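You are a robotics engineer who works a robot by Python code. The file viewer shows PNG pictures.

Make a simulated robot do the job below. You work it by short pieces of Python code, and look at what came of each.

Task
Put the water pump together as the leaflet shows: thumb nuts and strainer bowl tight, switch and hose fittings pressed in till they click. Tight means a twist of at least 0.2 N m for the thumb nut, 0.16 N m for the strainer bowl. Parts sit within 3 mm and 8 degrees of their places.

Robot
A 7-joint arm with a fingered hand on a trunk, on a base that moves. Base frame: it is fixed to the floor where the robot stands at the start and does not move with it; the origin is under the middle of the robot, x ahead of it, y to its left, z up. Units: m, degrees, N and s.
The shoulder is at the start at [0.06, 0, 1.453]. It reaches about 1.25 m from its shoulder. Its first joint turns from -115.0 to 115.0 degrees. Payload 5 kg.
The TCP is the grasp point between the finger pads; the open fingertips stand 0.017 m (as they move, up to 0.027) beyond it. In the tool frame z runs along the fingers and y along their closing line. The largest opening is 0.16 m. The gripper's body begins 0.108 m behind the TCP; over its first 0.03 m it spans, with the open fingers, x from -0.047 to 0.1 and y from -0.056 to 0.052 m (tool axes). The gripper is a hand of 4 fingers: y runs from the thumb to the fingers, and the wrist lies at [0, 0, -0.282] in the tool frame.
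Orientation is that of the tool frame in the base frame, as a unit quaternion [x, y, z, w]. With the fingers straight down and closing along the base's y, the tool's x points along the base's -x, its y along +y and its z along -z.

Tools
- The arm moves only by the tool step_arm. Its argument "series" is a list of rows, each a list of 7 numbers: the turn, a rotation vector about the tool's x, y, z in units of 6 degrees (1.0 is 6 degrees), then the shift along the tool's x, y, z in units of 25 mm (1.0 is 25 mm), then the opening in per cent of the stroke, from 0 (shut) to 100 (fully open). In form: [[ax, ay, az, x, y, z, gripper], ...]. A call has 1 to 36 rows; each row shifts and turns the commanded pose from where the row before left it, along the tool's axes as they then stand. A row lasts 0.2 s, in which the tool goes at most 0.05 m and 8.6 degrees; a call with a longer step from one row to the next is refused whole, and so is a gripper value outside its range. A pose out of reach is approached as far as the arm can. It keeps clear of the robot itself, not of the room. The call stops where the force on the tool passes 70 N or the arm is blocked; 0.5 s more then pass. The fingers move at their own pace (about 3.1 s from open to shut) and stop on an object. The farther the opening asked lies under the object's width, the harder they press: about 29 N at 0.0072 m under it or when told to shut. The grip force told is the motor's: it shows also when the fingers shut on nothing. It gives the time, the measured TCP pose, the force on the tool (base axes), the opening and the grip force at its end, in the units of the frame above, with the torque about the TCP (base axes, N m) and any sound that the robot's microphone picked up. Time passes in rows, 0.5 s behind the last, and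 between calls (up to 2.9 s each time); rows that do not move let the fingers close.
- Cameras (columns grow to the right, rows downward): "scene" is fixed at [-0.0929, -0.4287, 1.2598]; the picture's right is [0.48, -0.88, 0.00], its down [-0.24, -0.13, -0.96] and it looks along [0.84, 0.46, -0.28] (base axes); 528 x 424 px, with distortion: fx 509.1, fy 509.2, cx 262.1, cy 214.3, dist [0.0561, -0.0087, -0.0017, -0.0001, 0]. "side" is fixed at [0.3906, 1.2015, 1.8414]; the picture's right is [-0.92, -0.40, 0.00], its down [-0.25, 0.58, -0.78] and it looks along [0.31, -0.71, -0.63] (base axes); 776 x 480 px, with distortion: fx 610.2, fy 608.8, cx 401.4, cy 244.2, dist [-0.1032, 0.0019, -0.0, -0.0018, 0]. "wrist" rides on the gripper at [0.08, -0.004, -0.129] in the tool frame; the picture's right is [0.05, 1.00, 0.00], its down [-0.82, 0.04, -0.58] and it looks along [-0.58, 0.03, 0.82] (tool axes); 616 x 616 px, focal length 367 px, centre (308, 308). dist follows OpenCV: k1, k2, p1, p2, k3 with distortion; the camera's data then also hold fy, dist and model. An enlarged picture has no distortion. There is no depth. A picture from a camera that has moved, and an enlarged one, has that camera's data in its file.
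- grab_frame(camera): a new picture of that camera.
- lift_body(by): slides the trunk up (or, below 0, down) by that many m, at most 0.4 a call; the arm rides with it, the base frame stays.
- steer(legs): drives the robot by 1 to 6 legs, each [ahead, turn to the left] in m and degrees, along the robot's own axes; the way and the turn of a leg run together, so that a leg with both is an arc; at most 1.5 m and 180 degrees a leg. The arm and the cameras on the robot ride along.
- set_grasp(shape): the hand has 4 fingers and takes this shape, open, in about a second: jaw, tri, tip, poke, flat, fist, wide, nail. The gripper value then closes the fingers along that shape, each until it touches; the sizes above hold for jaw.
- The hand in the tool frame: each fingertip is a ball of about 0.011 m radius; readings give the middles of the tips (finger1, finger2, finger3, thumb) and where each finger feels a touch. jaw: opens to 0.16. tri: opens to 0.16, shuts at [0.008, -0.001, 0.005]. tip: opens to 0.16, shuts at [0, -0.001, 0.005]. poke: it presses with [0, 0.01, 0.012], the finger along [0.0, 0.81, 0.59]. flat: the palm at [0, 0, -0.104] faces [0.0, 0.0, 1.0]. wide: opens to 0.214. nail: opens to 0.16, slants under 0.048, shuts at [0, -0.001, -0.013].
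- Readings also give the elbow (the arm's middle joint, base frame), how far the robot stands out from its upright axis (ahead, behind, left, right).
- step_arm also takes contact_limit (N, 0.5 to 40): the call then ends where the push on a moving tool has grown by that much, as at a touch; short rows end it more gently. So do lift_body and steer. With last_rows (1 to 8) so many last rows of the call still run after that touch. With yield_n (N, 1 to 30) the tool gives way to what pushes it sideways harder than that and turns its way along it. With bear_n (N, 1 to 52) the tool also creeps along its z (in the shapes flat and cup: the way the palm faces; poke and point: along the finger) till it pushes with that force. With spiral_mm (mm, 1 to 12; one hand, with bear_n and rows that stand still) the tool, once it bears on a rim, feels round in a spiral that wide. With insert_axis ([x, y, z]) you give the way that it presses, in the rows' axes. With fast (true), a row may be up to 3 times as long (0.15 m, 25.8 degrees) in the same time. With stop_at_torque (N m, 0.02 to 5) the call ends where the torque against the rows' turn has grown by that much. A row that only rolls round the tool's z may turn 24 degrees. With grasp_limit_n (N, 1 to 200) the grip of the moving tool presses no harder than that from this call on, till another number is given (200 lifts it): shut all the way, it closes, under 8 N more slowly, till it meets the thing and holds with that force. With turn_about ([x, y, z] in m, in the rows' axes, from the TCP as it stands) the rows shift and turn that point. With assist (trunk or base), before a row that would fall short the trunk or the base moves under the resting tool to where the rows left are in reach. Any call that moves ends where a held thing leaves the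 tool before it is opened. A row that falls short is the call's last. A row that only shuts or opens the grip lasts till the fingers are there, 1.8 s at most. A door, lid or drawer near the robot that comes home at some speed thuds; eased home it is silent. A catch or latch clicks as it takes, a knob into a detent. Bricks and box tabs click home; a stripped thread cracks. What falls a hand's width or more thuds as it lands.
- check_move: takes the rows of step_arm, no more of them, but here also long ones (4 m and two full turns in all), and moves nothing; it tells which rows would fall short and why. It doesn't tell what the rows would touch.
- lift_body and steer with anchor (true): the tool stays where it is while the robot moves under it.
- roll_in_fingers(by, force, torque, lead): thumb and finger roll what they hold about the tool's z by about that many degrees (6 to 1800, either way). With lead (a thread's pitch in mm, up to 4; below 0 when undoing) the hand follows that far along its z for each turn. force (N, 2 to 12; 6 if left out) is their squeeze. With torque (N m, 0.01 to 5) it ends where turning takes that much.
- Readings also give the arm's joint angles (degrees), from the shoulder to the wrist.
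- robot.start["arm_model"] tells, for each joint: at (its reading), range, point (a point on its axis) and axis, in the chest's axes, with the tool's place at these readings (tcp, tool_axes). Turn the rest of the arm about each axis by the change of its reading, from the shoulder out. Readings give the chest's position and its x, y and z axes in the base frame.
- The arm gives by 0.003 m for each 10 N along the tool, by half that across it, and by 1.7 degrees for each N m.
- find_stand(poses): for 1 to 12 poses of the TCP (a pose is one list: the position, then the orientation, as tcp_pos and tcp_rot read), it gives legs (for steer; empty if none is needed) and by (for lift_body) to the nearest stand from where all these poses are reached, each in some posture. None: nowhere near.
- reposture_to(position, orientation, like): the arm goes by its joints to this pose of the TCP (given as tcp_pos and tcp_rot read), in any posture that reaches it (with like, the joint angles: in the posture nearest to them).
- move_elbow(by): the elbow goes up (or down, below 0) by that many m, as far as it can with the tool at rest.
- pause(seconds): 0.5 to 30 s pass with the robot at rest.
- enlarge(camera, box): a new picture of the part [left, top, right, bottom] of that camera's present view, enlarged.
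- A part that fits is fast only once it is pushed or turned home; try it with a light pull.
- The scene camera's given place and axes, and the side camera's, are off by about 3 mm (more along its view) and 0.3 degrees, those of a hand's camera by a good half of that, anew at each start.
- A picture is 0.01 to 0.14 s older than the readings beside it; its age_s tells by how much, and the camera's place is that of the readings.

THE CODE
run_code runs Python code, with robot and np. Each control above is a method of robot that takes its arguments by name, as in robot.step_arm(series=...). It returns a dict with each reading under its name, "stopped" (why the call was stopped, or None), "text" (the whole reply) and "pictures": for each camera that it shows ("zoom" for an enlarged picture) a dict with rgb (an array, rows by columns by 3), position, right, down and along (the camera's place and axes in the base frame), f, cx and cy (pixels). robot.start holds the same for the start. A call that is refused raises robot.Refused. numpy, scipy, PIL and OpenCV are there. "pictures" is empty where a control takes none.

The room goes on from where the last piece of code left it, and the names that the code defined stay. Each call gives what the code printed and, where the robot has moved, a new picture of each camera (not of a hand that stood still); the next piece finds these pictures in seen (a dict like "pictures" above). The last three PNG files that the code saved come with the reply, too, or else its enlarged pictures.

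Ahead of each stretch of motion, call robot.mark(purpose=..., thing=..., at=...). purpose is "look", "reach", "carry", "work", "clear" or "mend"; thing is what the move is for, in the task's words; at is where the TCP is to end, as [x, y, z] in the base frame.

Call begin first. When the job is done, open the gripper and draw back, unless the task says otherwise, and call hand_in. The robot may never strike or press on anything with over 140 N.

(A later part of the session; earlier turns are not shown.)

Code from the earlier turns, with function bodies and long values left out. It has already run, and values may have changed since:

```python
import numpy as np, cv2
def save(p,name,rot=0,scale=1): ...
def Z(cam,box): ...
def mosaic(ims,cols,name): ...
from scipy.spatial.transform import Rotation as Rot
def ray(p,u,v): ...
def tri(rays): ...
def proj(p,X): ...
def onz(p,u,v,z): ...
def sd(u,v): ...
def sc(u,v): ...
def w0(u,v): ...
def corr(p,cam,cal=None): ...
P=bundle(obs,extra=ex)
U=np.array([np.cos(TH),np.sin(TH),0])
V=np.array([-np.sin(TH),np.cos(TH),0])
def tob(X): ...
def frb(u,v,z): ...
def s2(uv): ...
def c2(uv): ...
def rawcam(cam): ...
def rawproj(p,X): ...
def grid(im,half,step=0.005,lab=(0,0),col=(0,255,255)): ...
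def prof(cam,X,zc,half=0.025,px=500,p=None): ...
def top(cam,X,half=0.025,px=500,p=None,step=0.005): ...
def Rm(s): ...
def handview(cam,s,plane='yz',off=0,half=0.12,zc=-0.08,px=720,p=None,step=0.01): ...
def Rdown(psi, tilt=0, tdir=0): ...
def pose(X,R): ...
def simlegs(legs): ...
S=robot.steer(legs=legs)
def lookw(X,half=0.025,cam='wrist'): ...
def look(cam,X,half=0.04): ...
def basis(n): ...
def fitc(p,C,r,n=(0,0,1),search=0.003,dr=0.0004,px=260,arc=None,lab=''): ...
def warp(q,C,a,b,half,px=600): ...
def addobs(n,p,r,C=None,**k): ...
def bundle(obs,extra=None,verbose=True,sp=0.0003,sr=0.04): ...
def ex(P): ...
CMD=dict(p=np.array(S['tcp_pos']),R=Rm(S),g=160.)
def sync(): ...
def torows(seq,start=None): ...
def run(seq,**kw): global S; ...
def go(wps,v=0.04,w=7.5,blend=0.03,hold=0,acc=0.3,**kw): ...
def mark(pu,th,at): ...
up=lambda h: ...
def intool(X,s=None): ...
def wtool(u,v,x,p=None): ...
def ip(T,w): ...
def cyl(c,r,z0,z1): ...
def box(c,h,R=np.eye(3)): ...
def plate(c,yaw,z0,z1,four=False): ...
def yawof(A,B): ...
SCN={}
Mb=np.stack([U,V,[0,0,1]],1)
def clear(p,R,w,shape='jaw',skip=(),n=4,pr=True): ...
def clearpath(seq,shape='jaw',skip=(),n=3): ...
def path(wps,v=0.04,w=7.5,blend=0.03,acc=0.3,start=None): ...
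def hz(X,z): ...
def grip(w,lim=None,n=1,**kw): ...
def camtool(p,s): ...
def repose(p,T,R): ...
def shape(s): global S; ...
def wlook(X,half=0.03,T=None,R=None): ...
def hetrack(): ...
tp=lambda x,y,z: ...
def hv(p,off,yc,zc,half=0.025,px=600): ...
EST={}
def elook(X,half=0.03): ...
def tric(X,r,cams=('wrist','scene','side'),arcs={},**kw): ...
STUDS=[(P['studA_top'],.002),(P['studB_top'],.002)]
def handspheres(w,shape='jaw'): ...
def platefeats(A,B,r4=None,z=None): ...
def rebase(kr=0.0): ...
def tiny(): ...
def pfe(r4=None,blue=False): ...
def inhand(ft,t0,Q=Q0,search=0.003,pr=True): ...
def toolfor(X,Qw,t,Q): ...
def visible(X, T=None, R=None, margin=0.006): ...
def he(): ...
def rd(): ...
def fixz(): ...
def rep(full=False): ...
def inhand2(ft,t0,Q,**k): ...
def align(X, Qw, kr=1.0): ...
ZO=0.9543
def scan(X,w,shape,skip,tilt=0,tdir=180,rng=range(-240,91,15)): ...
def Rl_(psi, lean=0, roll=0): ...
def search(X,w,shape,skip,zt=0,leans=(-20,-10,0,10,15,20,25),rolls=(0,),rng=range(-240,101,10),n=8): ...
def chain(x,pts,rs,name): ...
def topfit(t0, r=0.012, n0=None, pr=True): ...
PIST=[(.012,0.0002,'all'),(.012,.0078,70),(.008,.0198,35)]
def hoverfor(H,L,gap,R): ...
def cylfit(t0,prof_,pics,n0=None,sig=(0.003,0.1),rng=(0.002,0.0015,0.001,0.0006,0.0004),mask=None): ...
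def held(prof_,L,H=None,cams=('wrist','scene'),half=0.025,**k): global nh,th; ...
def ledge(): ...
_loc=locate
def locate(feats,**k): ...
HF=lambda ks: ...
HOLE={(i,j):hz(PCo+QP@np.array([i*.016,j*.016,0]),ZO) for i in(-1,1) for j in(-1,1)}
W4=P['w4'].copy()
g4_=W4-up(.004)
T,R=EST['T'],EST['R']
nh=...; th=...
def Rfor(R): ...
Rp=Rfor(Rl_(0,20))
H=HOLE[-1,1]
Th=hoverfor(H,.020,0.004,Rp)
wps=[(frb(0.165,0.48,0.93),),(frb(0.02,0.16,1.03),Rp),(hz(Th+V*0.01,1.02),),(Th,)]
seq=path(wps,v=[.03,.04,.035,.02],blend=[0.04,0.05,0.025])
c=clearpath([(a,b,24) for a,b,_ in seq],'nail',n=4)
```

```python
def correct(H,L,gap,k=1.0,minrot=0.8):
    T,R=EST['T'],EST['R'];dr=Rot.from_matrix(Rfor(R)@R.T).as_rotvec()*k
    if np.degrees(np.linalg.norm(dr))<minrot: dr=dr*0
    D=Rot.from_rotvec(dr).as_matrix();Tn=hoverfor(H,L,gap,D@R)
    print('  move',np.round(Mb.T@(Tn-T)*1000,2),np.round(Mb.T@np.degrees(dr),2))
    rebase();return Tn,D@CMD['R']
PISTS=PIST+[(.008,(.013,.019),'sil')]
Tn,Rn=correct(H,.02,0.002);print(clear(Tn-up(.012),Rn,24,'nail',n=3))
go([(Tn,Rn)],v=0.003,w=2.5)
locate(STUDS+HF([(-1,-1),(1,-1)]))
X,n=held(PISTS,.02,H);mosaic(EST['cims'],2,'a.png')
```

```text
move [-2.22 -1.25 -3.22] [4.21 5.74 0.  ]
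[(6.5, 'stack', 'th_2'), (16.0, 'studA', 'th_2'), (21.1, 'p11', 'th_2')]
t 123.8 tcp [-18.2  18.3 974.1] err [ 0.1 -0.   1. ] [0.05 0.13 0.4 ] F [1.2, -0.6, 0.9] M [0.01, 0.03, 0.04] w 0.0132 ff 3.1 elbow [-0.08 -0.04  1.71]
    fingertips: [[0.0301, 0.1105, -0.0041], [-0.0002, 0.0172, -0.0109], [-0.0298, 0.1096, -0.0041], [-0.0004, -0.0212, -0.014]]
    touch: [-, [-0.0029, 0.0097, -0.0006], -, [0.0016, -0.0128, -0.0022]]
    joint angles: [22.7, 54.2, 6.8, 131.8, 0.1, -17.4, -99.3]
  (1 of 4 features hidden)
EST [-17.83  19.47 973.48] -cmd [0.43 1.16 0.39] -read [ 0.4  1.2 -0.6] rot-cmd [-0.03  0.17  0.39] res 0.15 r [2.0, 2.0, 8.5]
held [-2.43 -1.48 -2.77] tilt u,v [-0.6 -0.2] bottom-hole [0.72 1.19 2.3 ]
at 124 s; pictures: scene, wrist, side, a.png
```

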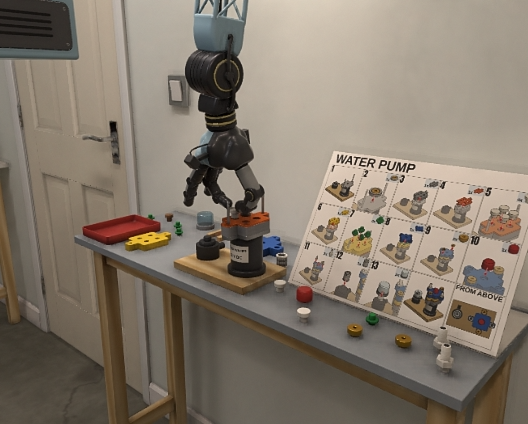

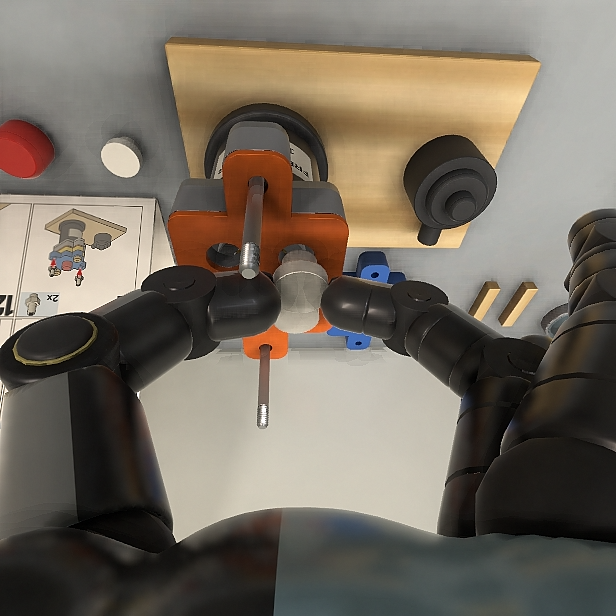

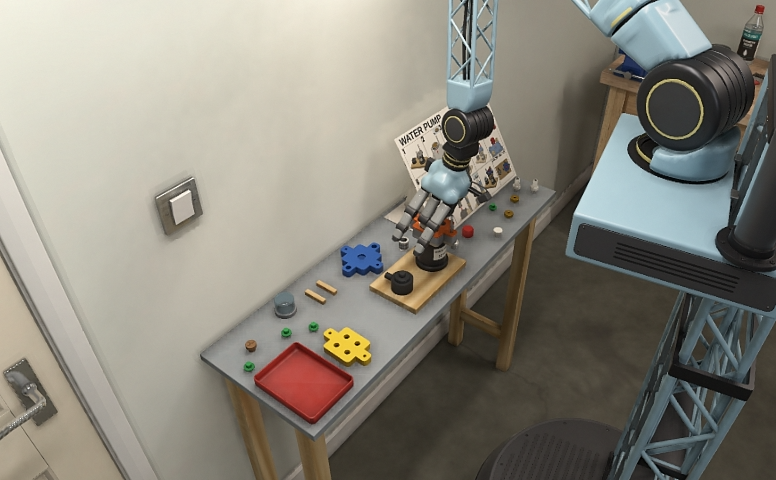

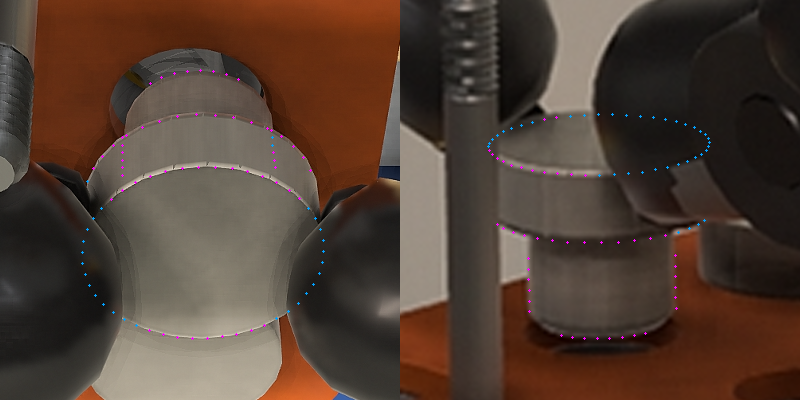

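```python
def lat(H,L):
    T,R=EST['T'],EST['R'];e=T+R@(th-nh*L)-H;return np.hypot(e[0],e[1]),e[2]
def settle(H,L,prof_,feats,tol=0.0006,n=3,gapmin=0.001,cams=('wrist','scene'),minrot=1.5):
    for i in range(n):
        e,g=lat(H,L);tilt=np.degrees(np.arccos((EST['R']@nh)[2]))
        if e<tol and tilt<minrot+1: return True
        Tn,Rn=correct(H,L,max(gapmin,min(g-0.001,0.002)),minrot=minrot)
        go([(Tn,Rn)],v=0.003,w=2.5)
        locate(feats);held(prof_,L,H,cams=cams)
    return lat(H,L)[0]<tol*1.3
def insert(H,L,depth,lim=2.5,v=0.003,**k):
    T,R=EST['T'],EST['R'];rebase();e=T+R@(th-nh*L)-H
    a=T-np.array([e[0],e[1],0])*0.7
    go([(a-up(e[2]*.5),),(a-up(e[2]+depth),)],v=[.002,v],blend=0.0005,contact_limit=lim,**k)
    if S['stopped']: fixz()
FE=STUDS+HF([(-1,-1),(1,-1)])
if settle(H,.02,PISTS,FE):
    insert(H,.02,0.0115)
    locate(FE);X,n=held(PIST[:2],.02,H);mosaic(EST['cims'],2,'a.png')
```

```text
move [-0.72 -1.19 -1.  ] [0. 0. 0.]
t 124.3 tcp [-17.   16.4 973. ] err [ 1.5 -1.9  0.5] [0.15 0.13 0.53] F [-0.1, 0.1, 0.1] M [0.02, 0.01, 0.0] w 0.0132 ff 3.1 elbow [-0.08 -0.04  1.71]
    fingertips: [[0.0301, 0.1105, -0.0041], [-0.0002, 0.0172, -0.0109], [-0.0298, 0.1096, -0.0041], [-0.0004, -0.0212, -0.014]]
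    touch: [-, [-0.0024, 0.0096, -0.001], -, [0.002, -0.0119, -0.0021]]
    joint angles: [23.0, 54.4, 6.9, 131.7, -0.1, -17.4, -99.4]
  (1 of 4 features hidden)
EST [-19.8   17.69 974.93] -cmd [-1.24 -0.58  2.45] -read [-2.8  1.3  1.9] rot-cmd [0.14 0.1  0.26] res 0.05 r [2.0, 2.3, 8.4]
held [-3.79 -1.51 -0.34] tilt u,v [-0.6 -0.1] bottom-hole [ 0.59 -0.52  1.68]
  move [-0.59  0.52 -0.68] [0. 0. 0.]
t 124.6 tcp [-17.5  17.1 973.7] err [ 2.9 -1.1 -0.6] [0.05 0.13 0.4 ] F [0.2, -0.2, 0.1] M [0.03, -0.04, 0.01] w 0.0132 ff 3.3 elbow [-0.08 -0.04  1.71]
    fingertips: [[0.0301, 0.1105, -0.0041], [-0.0002, 0.0172, -0.0109], [-0.0298, 0.1096, -0.0041], [-0.0004, -0.0212, -0.014]]
    touch: [-, [-0.0029, 0.0101, -0.0013], -, [0.0019, -0.0139, -0.0017]]
    joint angles: [22.9, 54.4, 6.8, 131.8, -0.1, -17.5, -99.3]
  (1 of 4 features hidden)
EST [-22.1   18.62 976.7 ] -cmd [-1.71  0.4   2.45] -read [-4.6  1.5  3. ] rot-cmd [0.12 0.14 0.19] res 0.16 r [2.0, 2.3, 8.8]
Traceback (most recent call last):
  File "code78", line 18, in <module>
    if settle(H,.02,PISTS,FE):
       ~~~~~~^^^^^^^^^^^^^^^^
  File "code78", line 10, in settle
    locate(feats);held(prof_,L,H,cams=cams)
    ~~~~~~^^^^^^^
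  File "code72", line 8, in locate
    assert np.linalg.norm(T-T0)<0.0045 and np.degrees(Rot.from_matrix(R@Rm(S).T).magnitude())<0.6,'estimate far from the readings'
           ^^^^^^^^^^^^^^^^^^^^^^^^^^^^^^^^^^^^^^^^^^^^^^^^^^^^^^^^^^^^^^^^^^^^^^^^^^^^^^^^^^^^^^
AssertionError: estimate far from the readings
at 125 s; pictures: scene, wrist, side, 663_zoom.png, 664_zoom.png, 665_zoom.png
```

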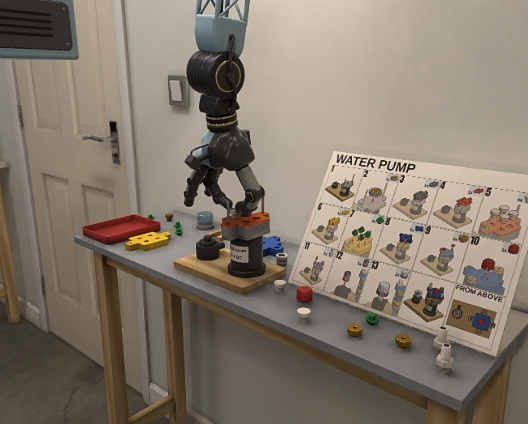

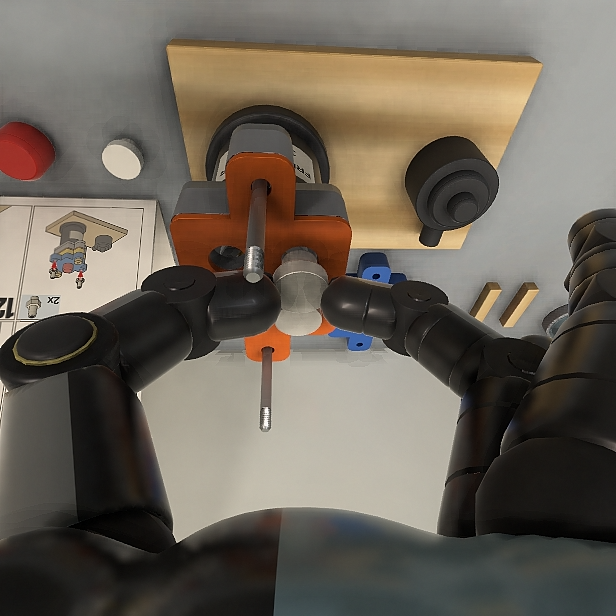

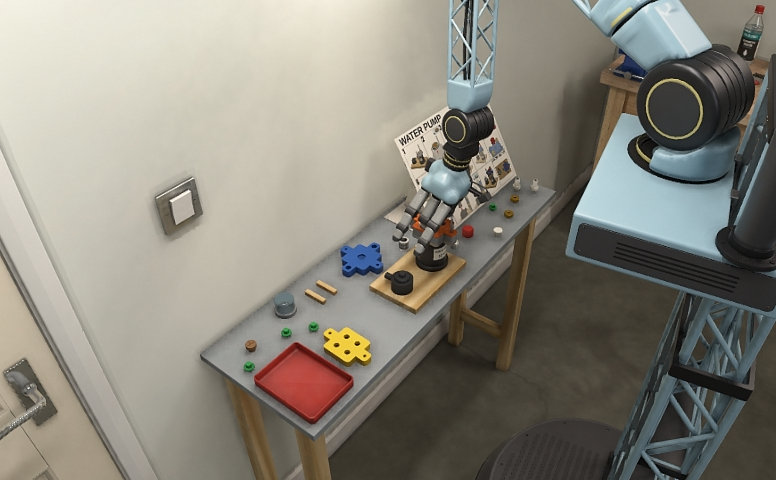

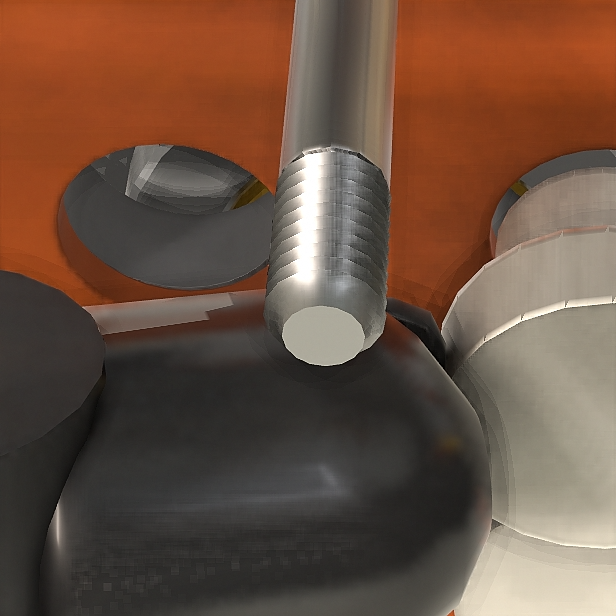

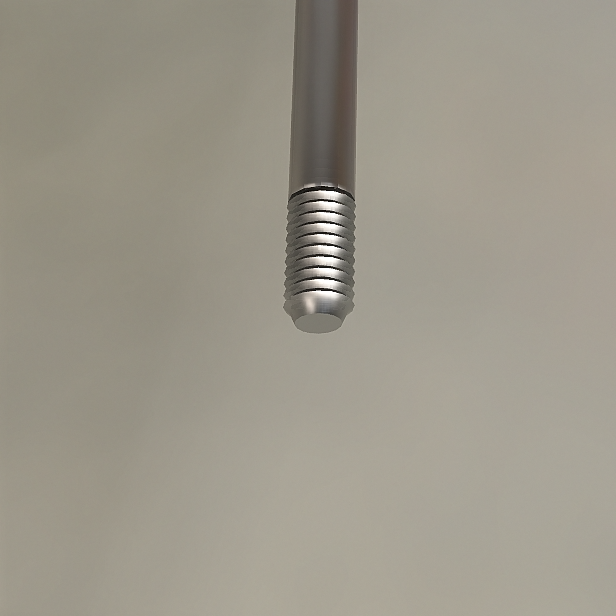

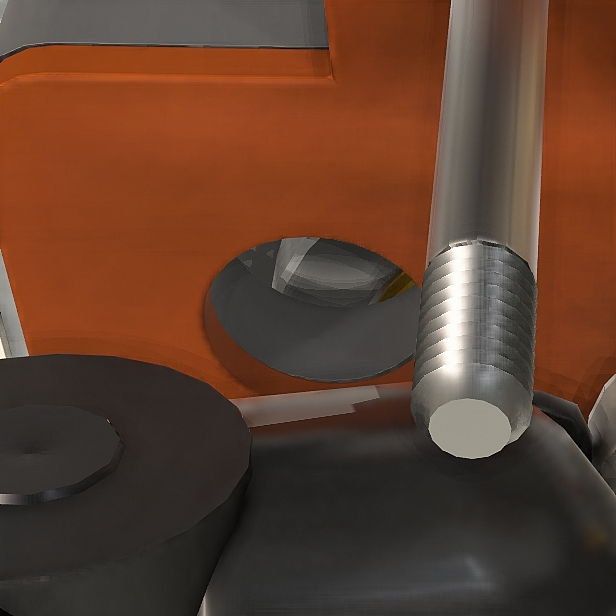

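```python
def locate(feats,**k):
    T0=rd();cam=T0+Rm(S)@he()[0]
    def ok(f):
        d=cam-f[0];return visible(f[0],T0,Rm(S),margin=min(f[1],0.006)*0.5) and (f[1]>.0025 or d[2]/np.linalg.norm(d)>0.62)
    fs=[f for f in feats if ok(f)];assert fs,'nothing visible'
    keep=CMD['p'];CMD['p']=T0 if np.linalg.norm(keep-T0)>0.003 else keep
    T,R=_loc(fs,pr=False)
    good=[f for f,g in zip(fs,EST['fs']) if abs(g['r']-f[1])<0.00016+0.01*f[1]]
    CMD['p']=T0 if np.linalg.norm(keep-T0)>0.003 else keep
    assert good,'no good fit'
    T,R=_loc(good,**k);CMD['p']=keep
    assert np.linalg.norm(T-T0)<0.0045 and np.degrees(Rot.from_matrix(R@Rm(S).T).magnitude())<0.6,'estimate far from the readings'
    return T,R
CMD['p']=rd()
FE=STUDS+HF([(-1,-1),(1,-1)])+[(P['w2'],.012),(P['red'],.0125)]
locate(FE);th=np.array([-.00243,-.00148,-.00277]);held(PISTS,.02,H);mosaic(EST['cims']+EST['ims'],4,'a.png')
```

```text
EST [-17.57  18.   971.51] -cmd [-0.07  0.86 -2.19] -read [-0.1  0.9 -2.2] rot-cmd [-0.02  0.17  0.38] res 0.23 r [2.0, 8.7, 12.0]
held [-1.73 -1.43 -3.82] tilt u,v [-0.  -0.3] bottom-hole [-0.12 -0.24  1.21]
at 125 s; pictures: a.png
```

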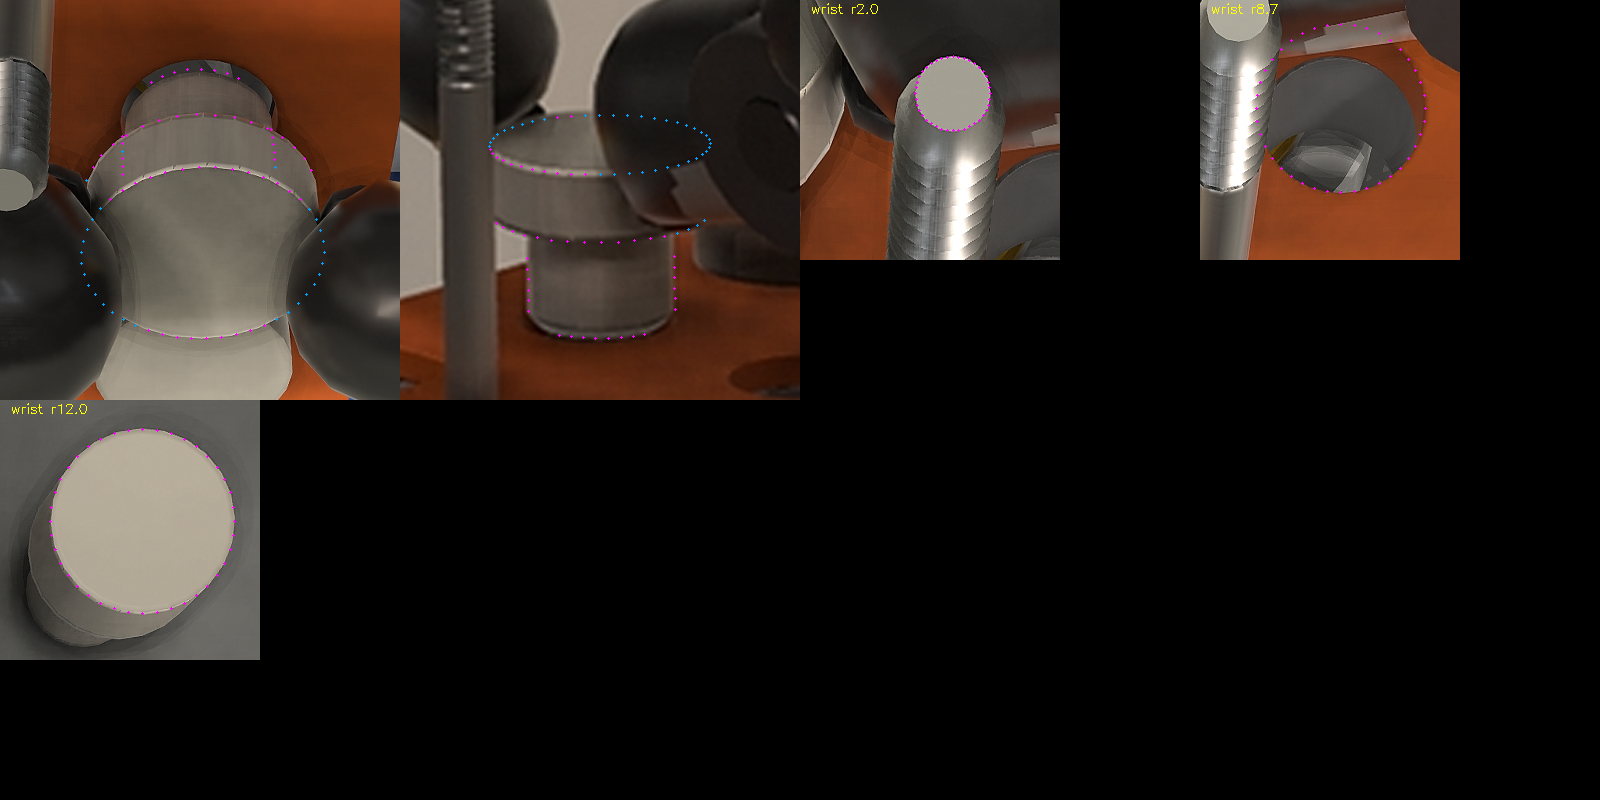

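```python
insert(H,.02,0.0115)
mosaic([prof('scene',H,0.962,0.025,480),wlook(H+up(.006),0.025,rd())['rgb']],2,'a.png')
```

```text
t 126.4 tcp [-19.3  19.  960.6] err [-1.8  0.8  1.8] [0.05 0.13 0.4 ] F [0.3, 0.4, 0.0] M [-0.02, -0.01, -0.01] w 0.0139 ff 3.0 elbow [-0.07 -0.04  1.7 ]
    fingertips: [[0.0301, 0.1105, -0.0041], [0.0, 0.0156, -0.0119], [-0.0298, 0.1096, -0.0041], [-0.0004, -0.0212, -0.014]]
    touch: [-, [-0.0005, 0.0095, -0.0023], -, [0.0013, -0.0135, -0.003]]
    joint angles: [22.7, 56.1, 6.6, 131.1, -0.3, -18.4, -99.2]
    stopped in row 5: the force on the tool changed by as much as was asked; the commanded pose now lies on the row's line, as far along as the tool got
at 126 s; pictures: scene, wrist, side, a.png
```

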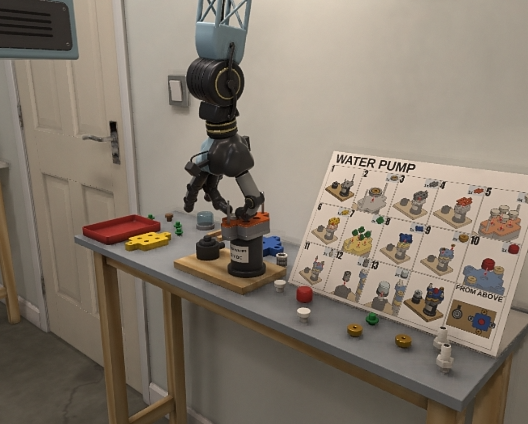

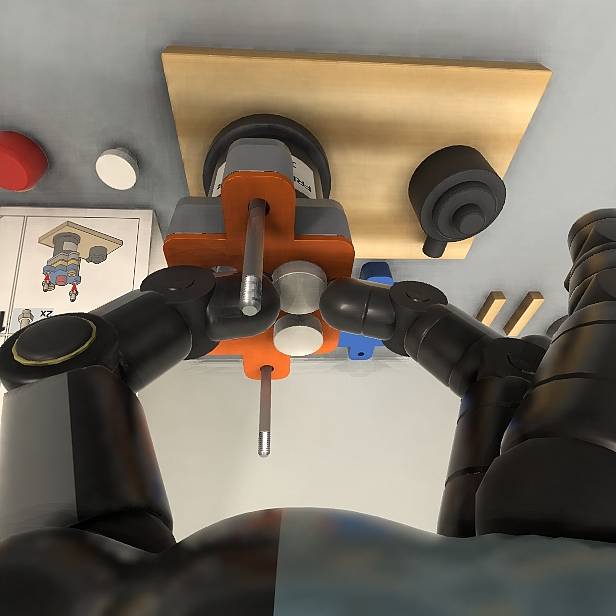

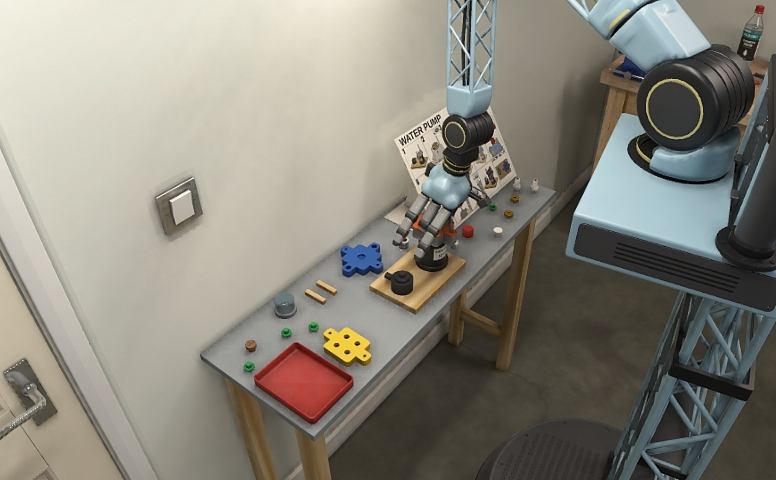

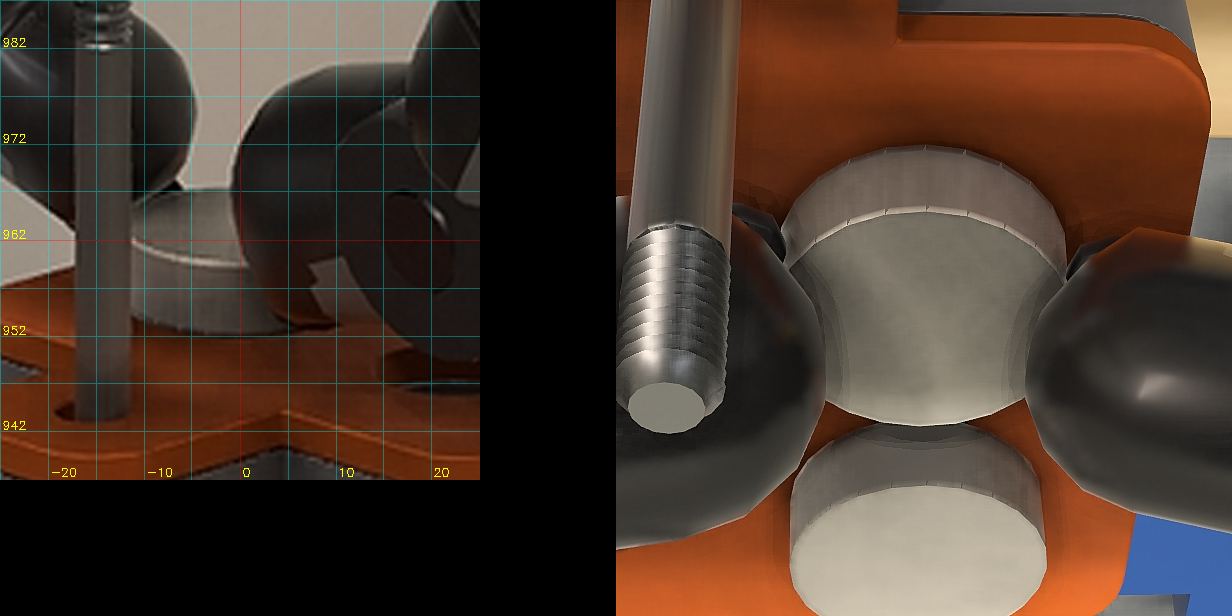

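```python
SCN['pm1']=cyl(tob(HOLE[-1,1]),.012,ZO,ZO+.008)
for k in((1,-1),(-1,-1)):
    print(k);scan(HOLE[k]+up(.008),34,'nail',[],rng=range(-30,181,15))
CMD['p']=rd()
mark('clear','white piston',CMD['p']+up(0.06))
grip(34,200,n=1)
R1=Rdown(35);W1=P['w1'].copy();g1_=W1-up(.004)
wps=[(CMD['p']+up(0.03),),(frb(-0.02,0.0,1.04),Rdown(5)),(frb(-0.06,-0.15,1.02),Rdown(25)),(g1_+up(0.06),R1),(g1_+up(0.014),)]
seq=path(wps,v=[.02,.04,.04,.04,.015],blend=[0.015,0.03,0.05,0.02]);c=clearpath(seq,'nail',n=4);print(len(seq),c)
mark('reach','white piston',g1_)
if c[0][0]>3:
    run(seq);locate([(P['w1'],.012),(P['red'],.0125),(P['w2'],.012)]);mosaic(EST['ims'],4,'a.png')
```

```text
(1, -1)
  -30:2 p11/f2_2 | -15:2 p11/f2_2 | 0:2 p11/f2_2 | 15:2 p11/f2_2 | 30:2 p11/f2_2 | 45:3 pm1/f2_2 | 60:0 studA/sq1 | 75:-6 studA/f2_1 | 90:-0 studB/th_2 | 105:-10 studB/th_2 | 120:-10 studB/th_2 | 135:-1 studB/th_2 | 150:2 p11/th_2 | 165:2 p11/th_2 | 180:2 p11/th_2
(-1, -1)
  -30:2 pm1/f2_2 | -15:2 pm1/f2_2 | 0:2 pm1/f2_2 | 15:2 pm1/f2_2 | 30:2 pm1/f2_2 | 45:0 studA/f2_2 | 60:-10 studA/f2_2 | 75:-8 studA/f2_2 | 90:-1 studB/th_1 | 105:-9 studB/th_1 | 120:3 p11/th_2 | 135:2 p11/th_2 | 150:2 pm1/th_2 | 165:2 pm1/th_2 | 180:2 pm1/th_2
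t 128.1 tcp [-19.2  18.9 960.5] err [ 0.1 -0.1 -0.1] [0.05 0.13 0.4 ] F [0.7, -1.0, -0.4] M [0.01, 0.0, 0.03] w 0.0334 ff 0.1 elbow [-0.07 -0.04  1.7 ]
    mean force: [0.24, -0.05, 0.27]
    fingertips: [[0.0292, 0.1238, -0.0152], [-0.0002, 0.0263, -0.0108], [-0.0298, 0.1251, -0.0147], [0.0003, -0.0304, -0.0139]]
    joint angles: [22.8, 56.1, 6.6, 131.1, -0.3, -18.4, -99.2]
16 [(9.6, 'pm1', 'th_2', 0), (10.1, 'stack', 'th_2', 0), (11.6, 'studA', 'sq2', 6), (16.3, 'w1', 'f2_2', 15)]
t 131.7 tcp [ -69.5 -213.7  849.1] err [ 1.6 -3.2 -0.8] [0.   0.   0.18] F [0.0, -0.5, 0.7] M [-0.03, 0.01, -0.03] w 0.0335 ff 0.0 elbow [-0.08 -0.19  1.59]
    fingertips: [[0.0297, 0.1247, -0.0144], [-0.0002, 0.0263, -0.0108], [-0.0298, 0.1251, -0.0147], [0.0003, -0.0304, -0.0139]]
    joint angles: [39.3, 68.7, -1.7, 114.0, -30.7, -3.1, -124.6]
EST [ -69.14 -211.91  849.72] -cmd [0.32 1.77 0.62] -read [0.3 1.8 0.6] rot-cmd [ 0.05 -0.03  0.3 ] res 0.11 r [12.0, 12.5, 11.8]
at 132 s; pictures: scene, wrist, side, a.png
```

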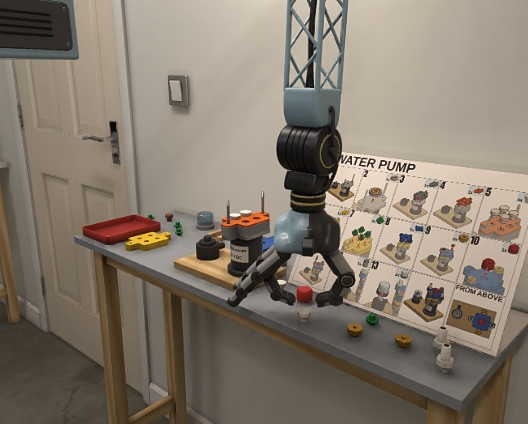

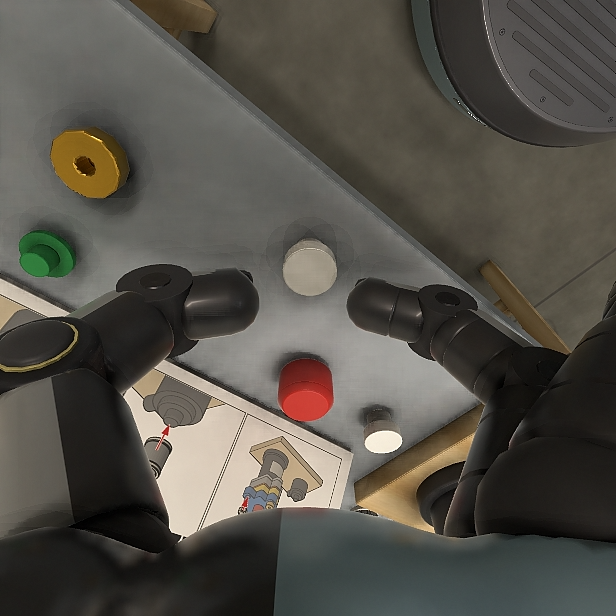

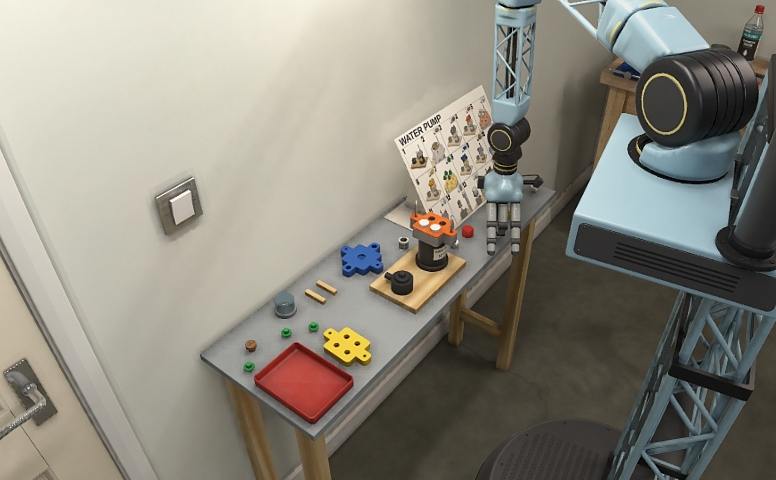

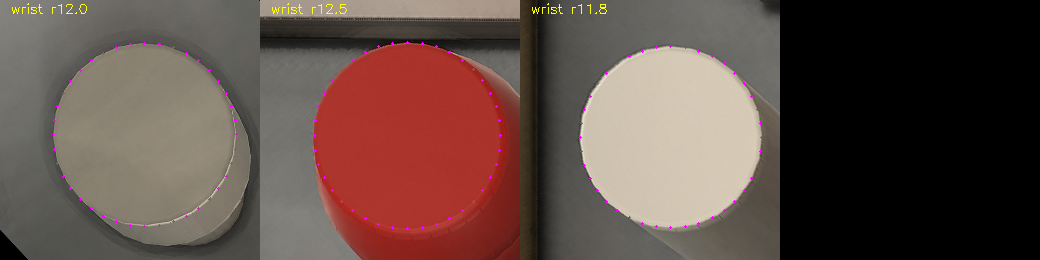

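```python
def pick_nail(name,r,feats,prof_,L,dest,thing,depth=0.004,wclose=10,lim=5,lift=0.02,liftv=None,dx=0.0):
    global th,nh
    X=P[name];rebase();g=X-up(depth)+CMD['R'][:,1]*0.001+CMD['R'][:,0]*dx
    go([(g+up(0.007),),(g,)],v=[.005,.004],blend=0.002,contact_limit=3)
    if S['stopped']: fixz()
    T,R=locate(feats);e=T-g;print('  off',np.round(R.T@e*1000,2));rebase()
    if np.linalg.norm(e)>0.0016: return False
    grip(wclose,lim,n=2)
    mark('carry',thing,dest)
    go([(CMD['p']+(up(lift) if liftv is None else liftv),)],v=0.008)
    th=R.T@(X-T);nh=R.T@up(1);held(prof_,L,cams=('wrist',))
    return S['finger_force']>1.5 and not S['stopped']
H=HOLE[1,-1]
ok=pick_nail('w1',.012,[(P['w1'],.012),(P['red'],.0125),(P['w2'],.012)],PIST,.02,H+up(.008),'white piston')
if ok:
    SCN.pop('w1')
    Rp=Rfor(Rdown(20));Th=hoverfor(H,.020,0.004,Rp)
    wps=[(frb(-0.065,-0.2,0.95),),(frb(-0.02,-0.13,1.045),Rp),(hz(Th,1.04),),(Th,)]
    seq=path(wps,v=[.035,.04,.035,.02],blend=[0.04,0.05,0.025]);c=clearpath([(a,b,24) for a,b,_ in seq],'nail',n=4);print(len(seq),c)
    if c[0][0]>6:
        run(seq)
        FE=STUDS+HF([(-1,-1)])+[(P['w2'],.012),(P['red'],.0125)]
        locate(FE);held(PISTS,.02,H);mosaic(EST['cims']+EST['ims'],4,'a.png')
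```

```text
t 132.8 tcp [ -70.8 -210.9  836.7] err [ 0.8 -1.3  0.8] [0.   0.   0.18] F [0.1, 0.1, 0.0] M [-0.03, -0.01, 0.01] w 0.0335 ff 0.2 elbow [-0.08 -0.19  1.58]
    fingertips: [[0.0297, 0.1247, -0.0144], [-0.0002, 0.0263, -0.0108], [-0.0298, 0.1251, -0.0147], [0.0003, -0.0304, -0.0139]]
    joint angles: [38.7, 70.3, -2.2, 113.2, -30.6, -4.1, -124.3]
EST [ -71.47 -209.72  836.15] -cmd [ 0.14 -0.08  0.21] -read [-0.6  1.2 -0.6] rot-cmd [ 0.   -0.02  0.26] res 0.0 r [12.0, 11.9]
  off [-0.07 -0.15 -0.21]
t 134.3 tcp [ -71.6 -210.7  837.2] err [-0.1 -1.   1.1] [-0.1  -0.05  0.18] F [1.2, -0.6, 1.7] M [0.04, -0.03, -0.01] w 0.0141 ff 4.9 elbow [-0.08 -0.19  1.58]
    mean force: [0.1, -0.02, 0.12]
    fingertips: [[0.0302, 0.1106, -0.0043], [0.0003, 0.0163, -0.0112], [-0.0294, 0.1108, -0.0043], [-0.0002, -0.0224, -0.0133]]
    touch: [-, [-0.0002, 0.0102, -0.0029], -, [0.0025, -0.0137, -0.0008]]
    joint angles: [38.7, 70.2, -2.3, 113.2, -30.6, -4.1, -124.3]
t 135.4 tcp [ -72.7 -210.   856.1] err [-1.2 -0.3 -0. ] [-0.1  -0.05  0.18] F [-0.1, 0.1, 0.2] M [0.0, 0.0, 0.0] w 0.0142 ff 5.4 elbow [-0.08 -0.18  1.6 ]
    fingertips: [[0.0295, 0.1005, 0.0007], [0.0003, 0.0163, -0.0112], [-0.0305, 0.1027, 0.0006], [-0.0005, -0.0229, -0.0138]]
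    touch: [-, [-0.0006, 0.01, -0.0021], -, [0.0019, -0.0135, -0.0023]]
    joint angles: [39.0, 67.9, -1.9, 114.9, -31.1, -3.3, -124.1]
held [-0.31 -1.75 -3.01] tilt u,v [-0.8  1.3]
15 [(15.2, 'p11', 'f2_2', 14), (18.7, 'pm1', 'f2_2', 14), (22.0, 'stack', 'th_2', 14), (25.6, 'studA', 'f3_2', 6)]
t 138.8 tcp [ 14.1 -14.  973.3] err [-0.4 -0.4 -2. ] [0.05 0.14 0.15] F [0.6, -0.1, -0.1] M [-0.01, 0.02, 0.01] w 0.0141 ff 5.7 elbow [-0.08 -0.03  1.71]
    fingertips: [[0.0295, 0.1005, 0.0007], [0.0003, 0.0163, -0.0112], [-0.0295, 0.1038, 0.0002], [-0.0005, -0.0229, -0.0138]]
    touch: [-, [-0.0002, 0.01, -0.0017], -, [0.0019, -0.0142, -0.0026]]
    joint angles: [20.6, 54.3, 3.6, 119.8, -11.7, 6.9, -107.2]
EST [ 13.88 -12.91 972.95] -cmd [-0.71  0.75 -2.39] -read [-0.3  1.1 -0.3] rot-cmd [0.19 0.08 0.22] res 0.21 r [2.0, 2.0, 8.6, 12.0]
held [ 0.22 -1.88 -4.12] tilt u,v [ 1.1 -0.1] bottom-hole [-1.51  0.44  2.71]
at 139 s; pictures: scene, wrist, side, a.png
```

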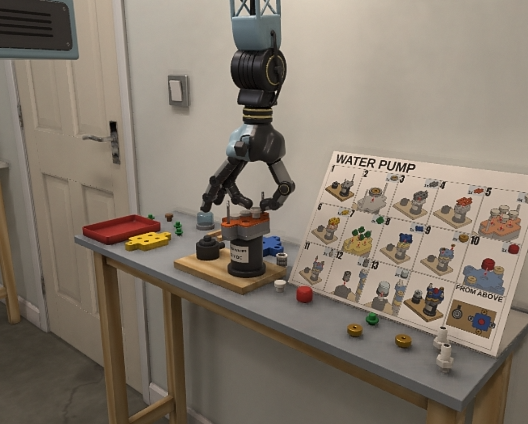

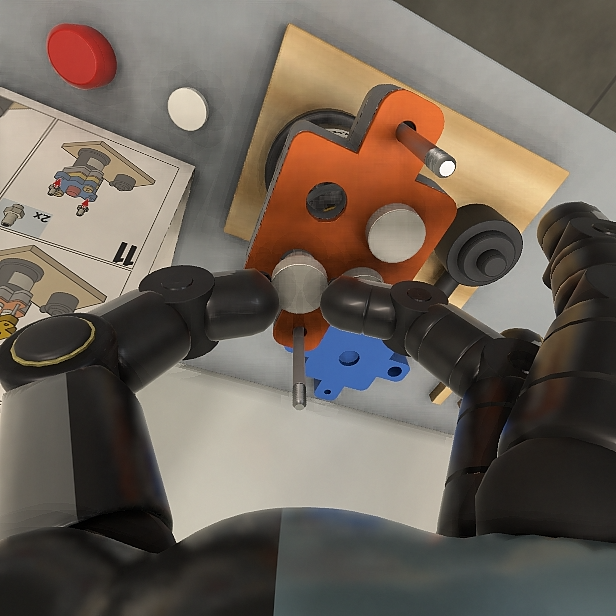

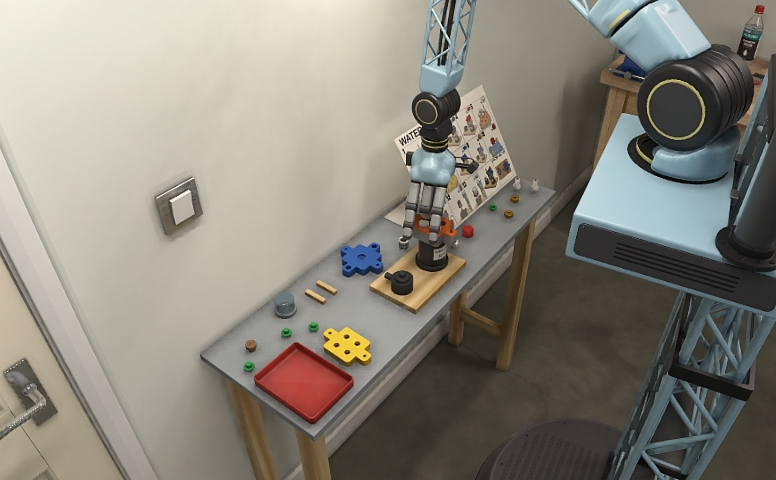

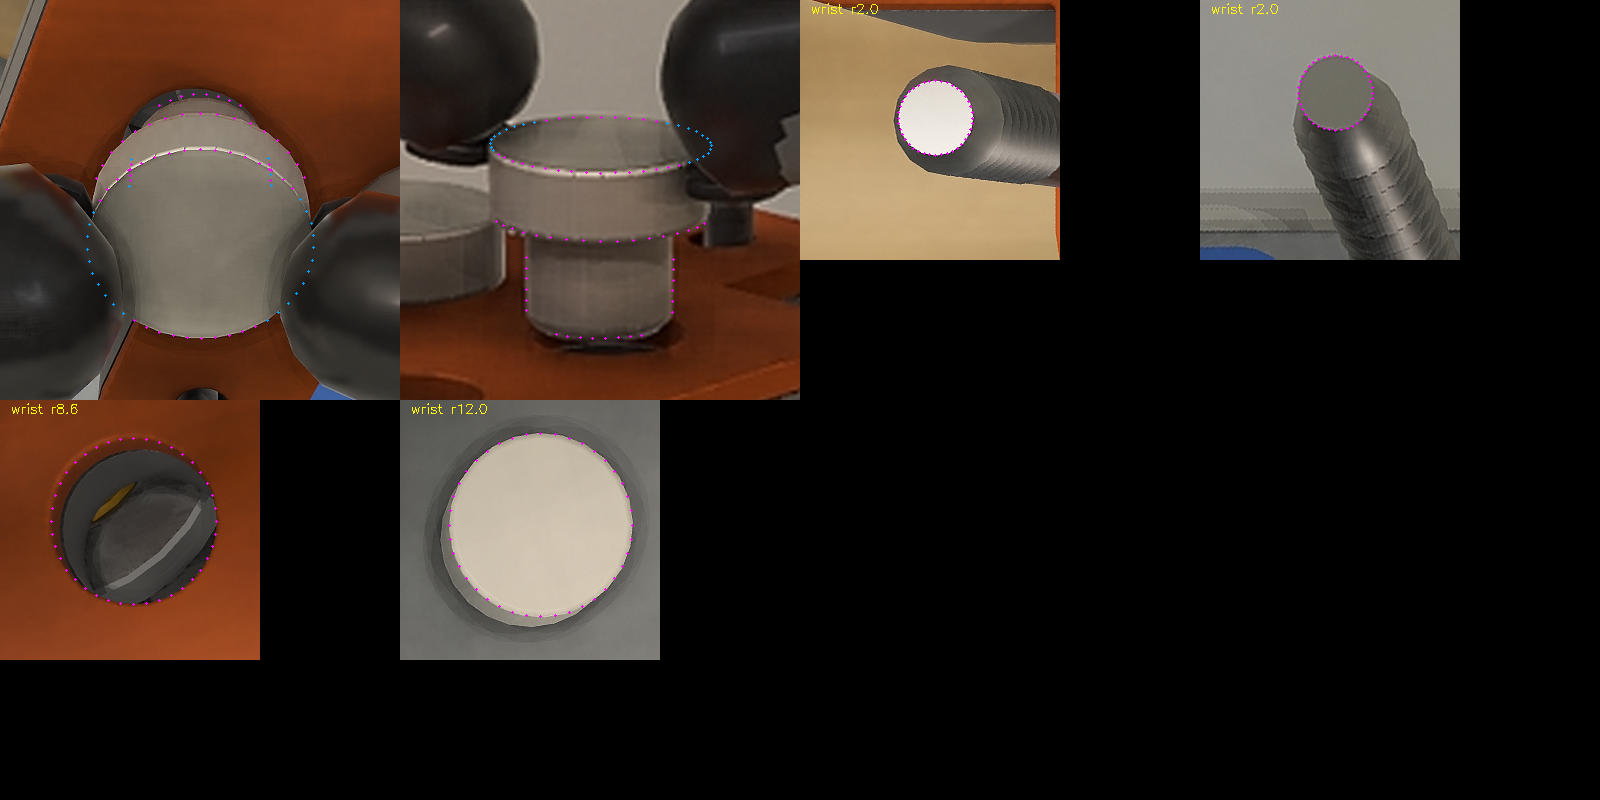

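```python
f=fitc(elook(HOLE[-1,-1],0.014),HOLE[-1,-1],.0085);print(Mb.T@(f['X']-HOLE[-1,-1])*1000)
if settle(H,.02,PISTS,FE,n=2):
    e,g=lat(H,.02);dep=EST['T'][2]-0.9635-g;print('depth',dep)
    insert(H,.02,dep)
    locate(FE);held(PIST[:2],.02,H)
    mosaic([prof('scene',H,0.962,0.025,400)]+EST['cims'],3,'a.png')
```

```text
[0.04 0.26 0.  ]
  move [ 1.51 -0.44 -1.  ] [0. 0. 0.]
t 139.3 tcp [ 15.2 -14.5 973.8] err [-0.2 -1.2  1.8] [0.08 0.03 0.15] F [0.8, -1.4, 0.3] M [0.0, 0.01, -0.02] w 0.014 ff 4.8 elbow [-0.08 -0.03  1.71]
    fingertips: [[0.0295, 0.1005, 0.0007], [-0.0001, 0.0156, -0.011], [-0.0291, 0.1017, 0.0012], [0.0002, -0.0234, -0.0131]]
    touch: [-, [-0.0004, 0.0089, -0.0019], -, [0.0007, -0.0143, -0.0011]]
    joint angles: [20.7, 54.4, 3.6, 119.6, -11.7, 7.0, -107.3]
EST [ 15.33 -14.14 972.76] -cmd [-0.07 -0.79  0.81] -read [ 0.1  0.4 -1. ] rot-cmd [0.16 0.02 0.21] res 0.19 r [2.0, 2.0, 8.5, 11.9]
held [ 0.1  -2.29 -3.77] tilt u,v [ 1.5 -2. ] bottom-hole [ 0.02 -0.45  2.18]
  move [-0.45  1.03 -1.08] [-2.03 -1.53  0.  ]
t 140.0 tcp [ 14.1 -14.  973.1] err [-0.7 -0.9  1.4] [ 0.07 -0.02  0.26] F [-0.4, 0.8, 0.0] M [0.0, 0.04, 0.02] w 0.0139 ff 5.0 elbow [-0.07 -0.    1.71]
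    fingertips: [[0.0295, 0.1005, 0.0007], [-0.0001, 0.0156, -0.011], [-0.0302, 0.1013, 0.0027], [0.0002, -0.0234, -0.0131]]
    touch: [-, [0.0002, 0.0078, -0.0022], -, [0.002, -0.0145, -0.0011]]
    joint angles: [16.8, 54.2, 0.4, 120.9, -11.3, 3.9, -105.6]
EST [ 14.91 -13.61 972.35] -cmd [ 0.04 -0.5   0.67] -read [ 0.8  0.4 -0.7] rot-cmd [ 0.04 -0.06  0.21] res 0.18 r [2.0, 2.0, 8.5, 11.9]
held [-0.02 -2.3  -3.55] tilt u,v [-0.2 -0.1] bottom-hole [ 0.21 -0.43  1.63]
depth 0.007218644599806812
t 141.1 tcp [ 15.7 -12.6 964.1] err [0.9 0.7 0.6] [ 0.07 -0.02  0.37] F [-0.4, 0.3, -0.8] M [-0.02, -0.01, -0.01] w 0.014 ff 5.3 elbow [-0.07 -0.    1.7 ]
    fingertips: [[0.0295, 0.1005, 0.0007], [-0.0001, 0.0156, -0.011], [-0.0302, 0.1013, 0.0027], [0.0002, -0.0234, -0.0131]]
    touch: [-, [-0.0002, 0.0093, -0.0013], -, [0.0021, -0.0151, -0.0017]]
    joint angles: [16.5, 55.2, 0.2, 120.4, -11.3, 3.3, -105.4]
EST [ 15.13 -12.82 963.52] -cmd [0.36 0.5  0.02] -read [-0.5 -0.2 -0.6] rot-cmd [ 0.01 -0.09  0.13] res 0.17 r [2.0, 8.5, 11.9, 12.8]
held [ 0.22 -2.36 -4.01] tilt u,v [1.7 0.4] bottom-hole [-0.44  0.05 -6.72]
at 141 s; pictures: scene, wrist, side, a.png
```

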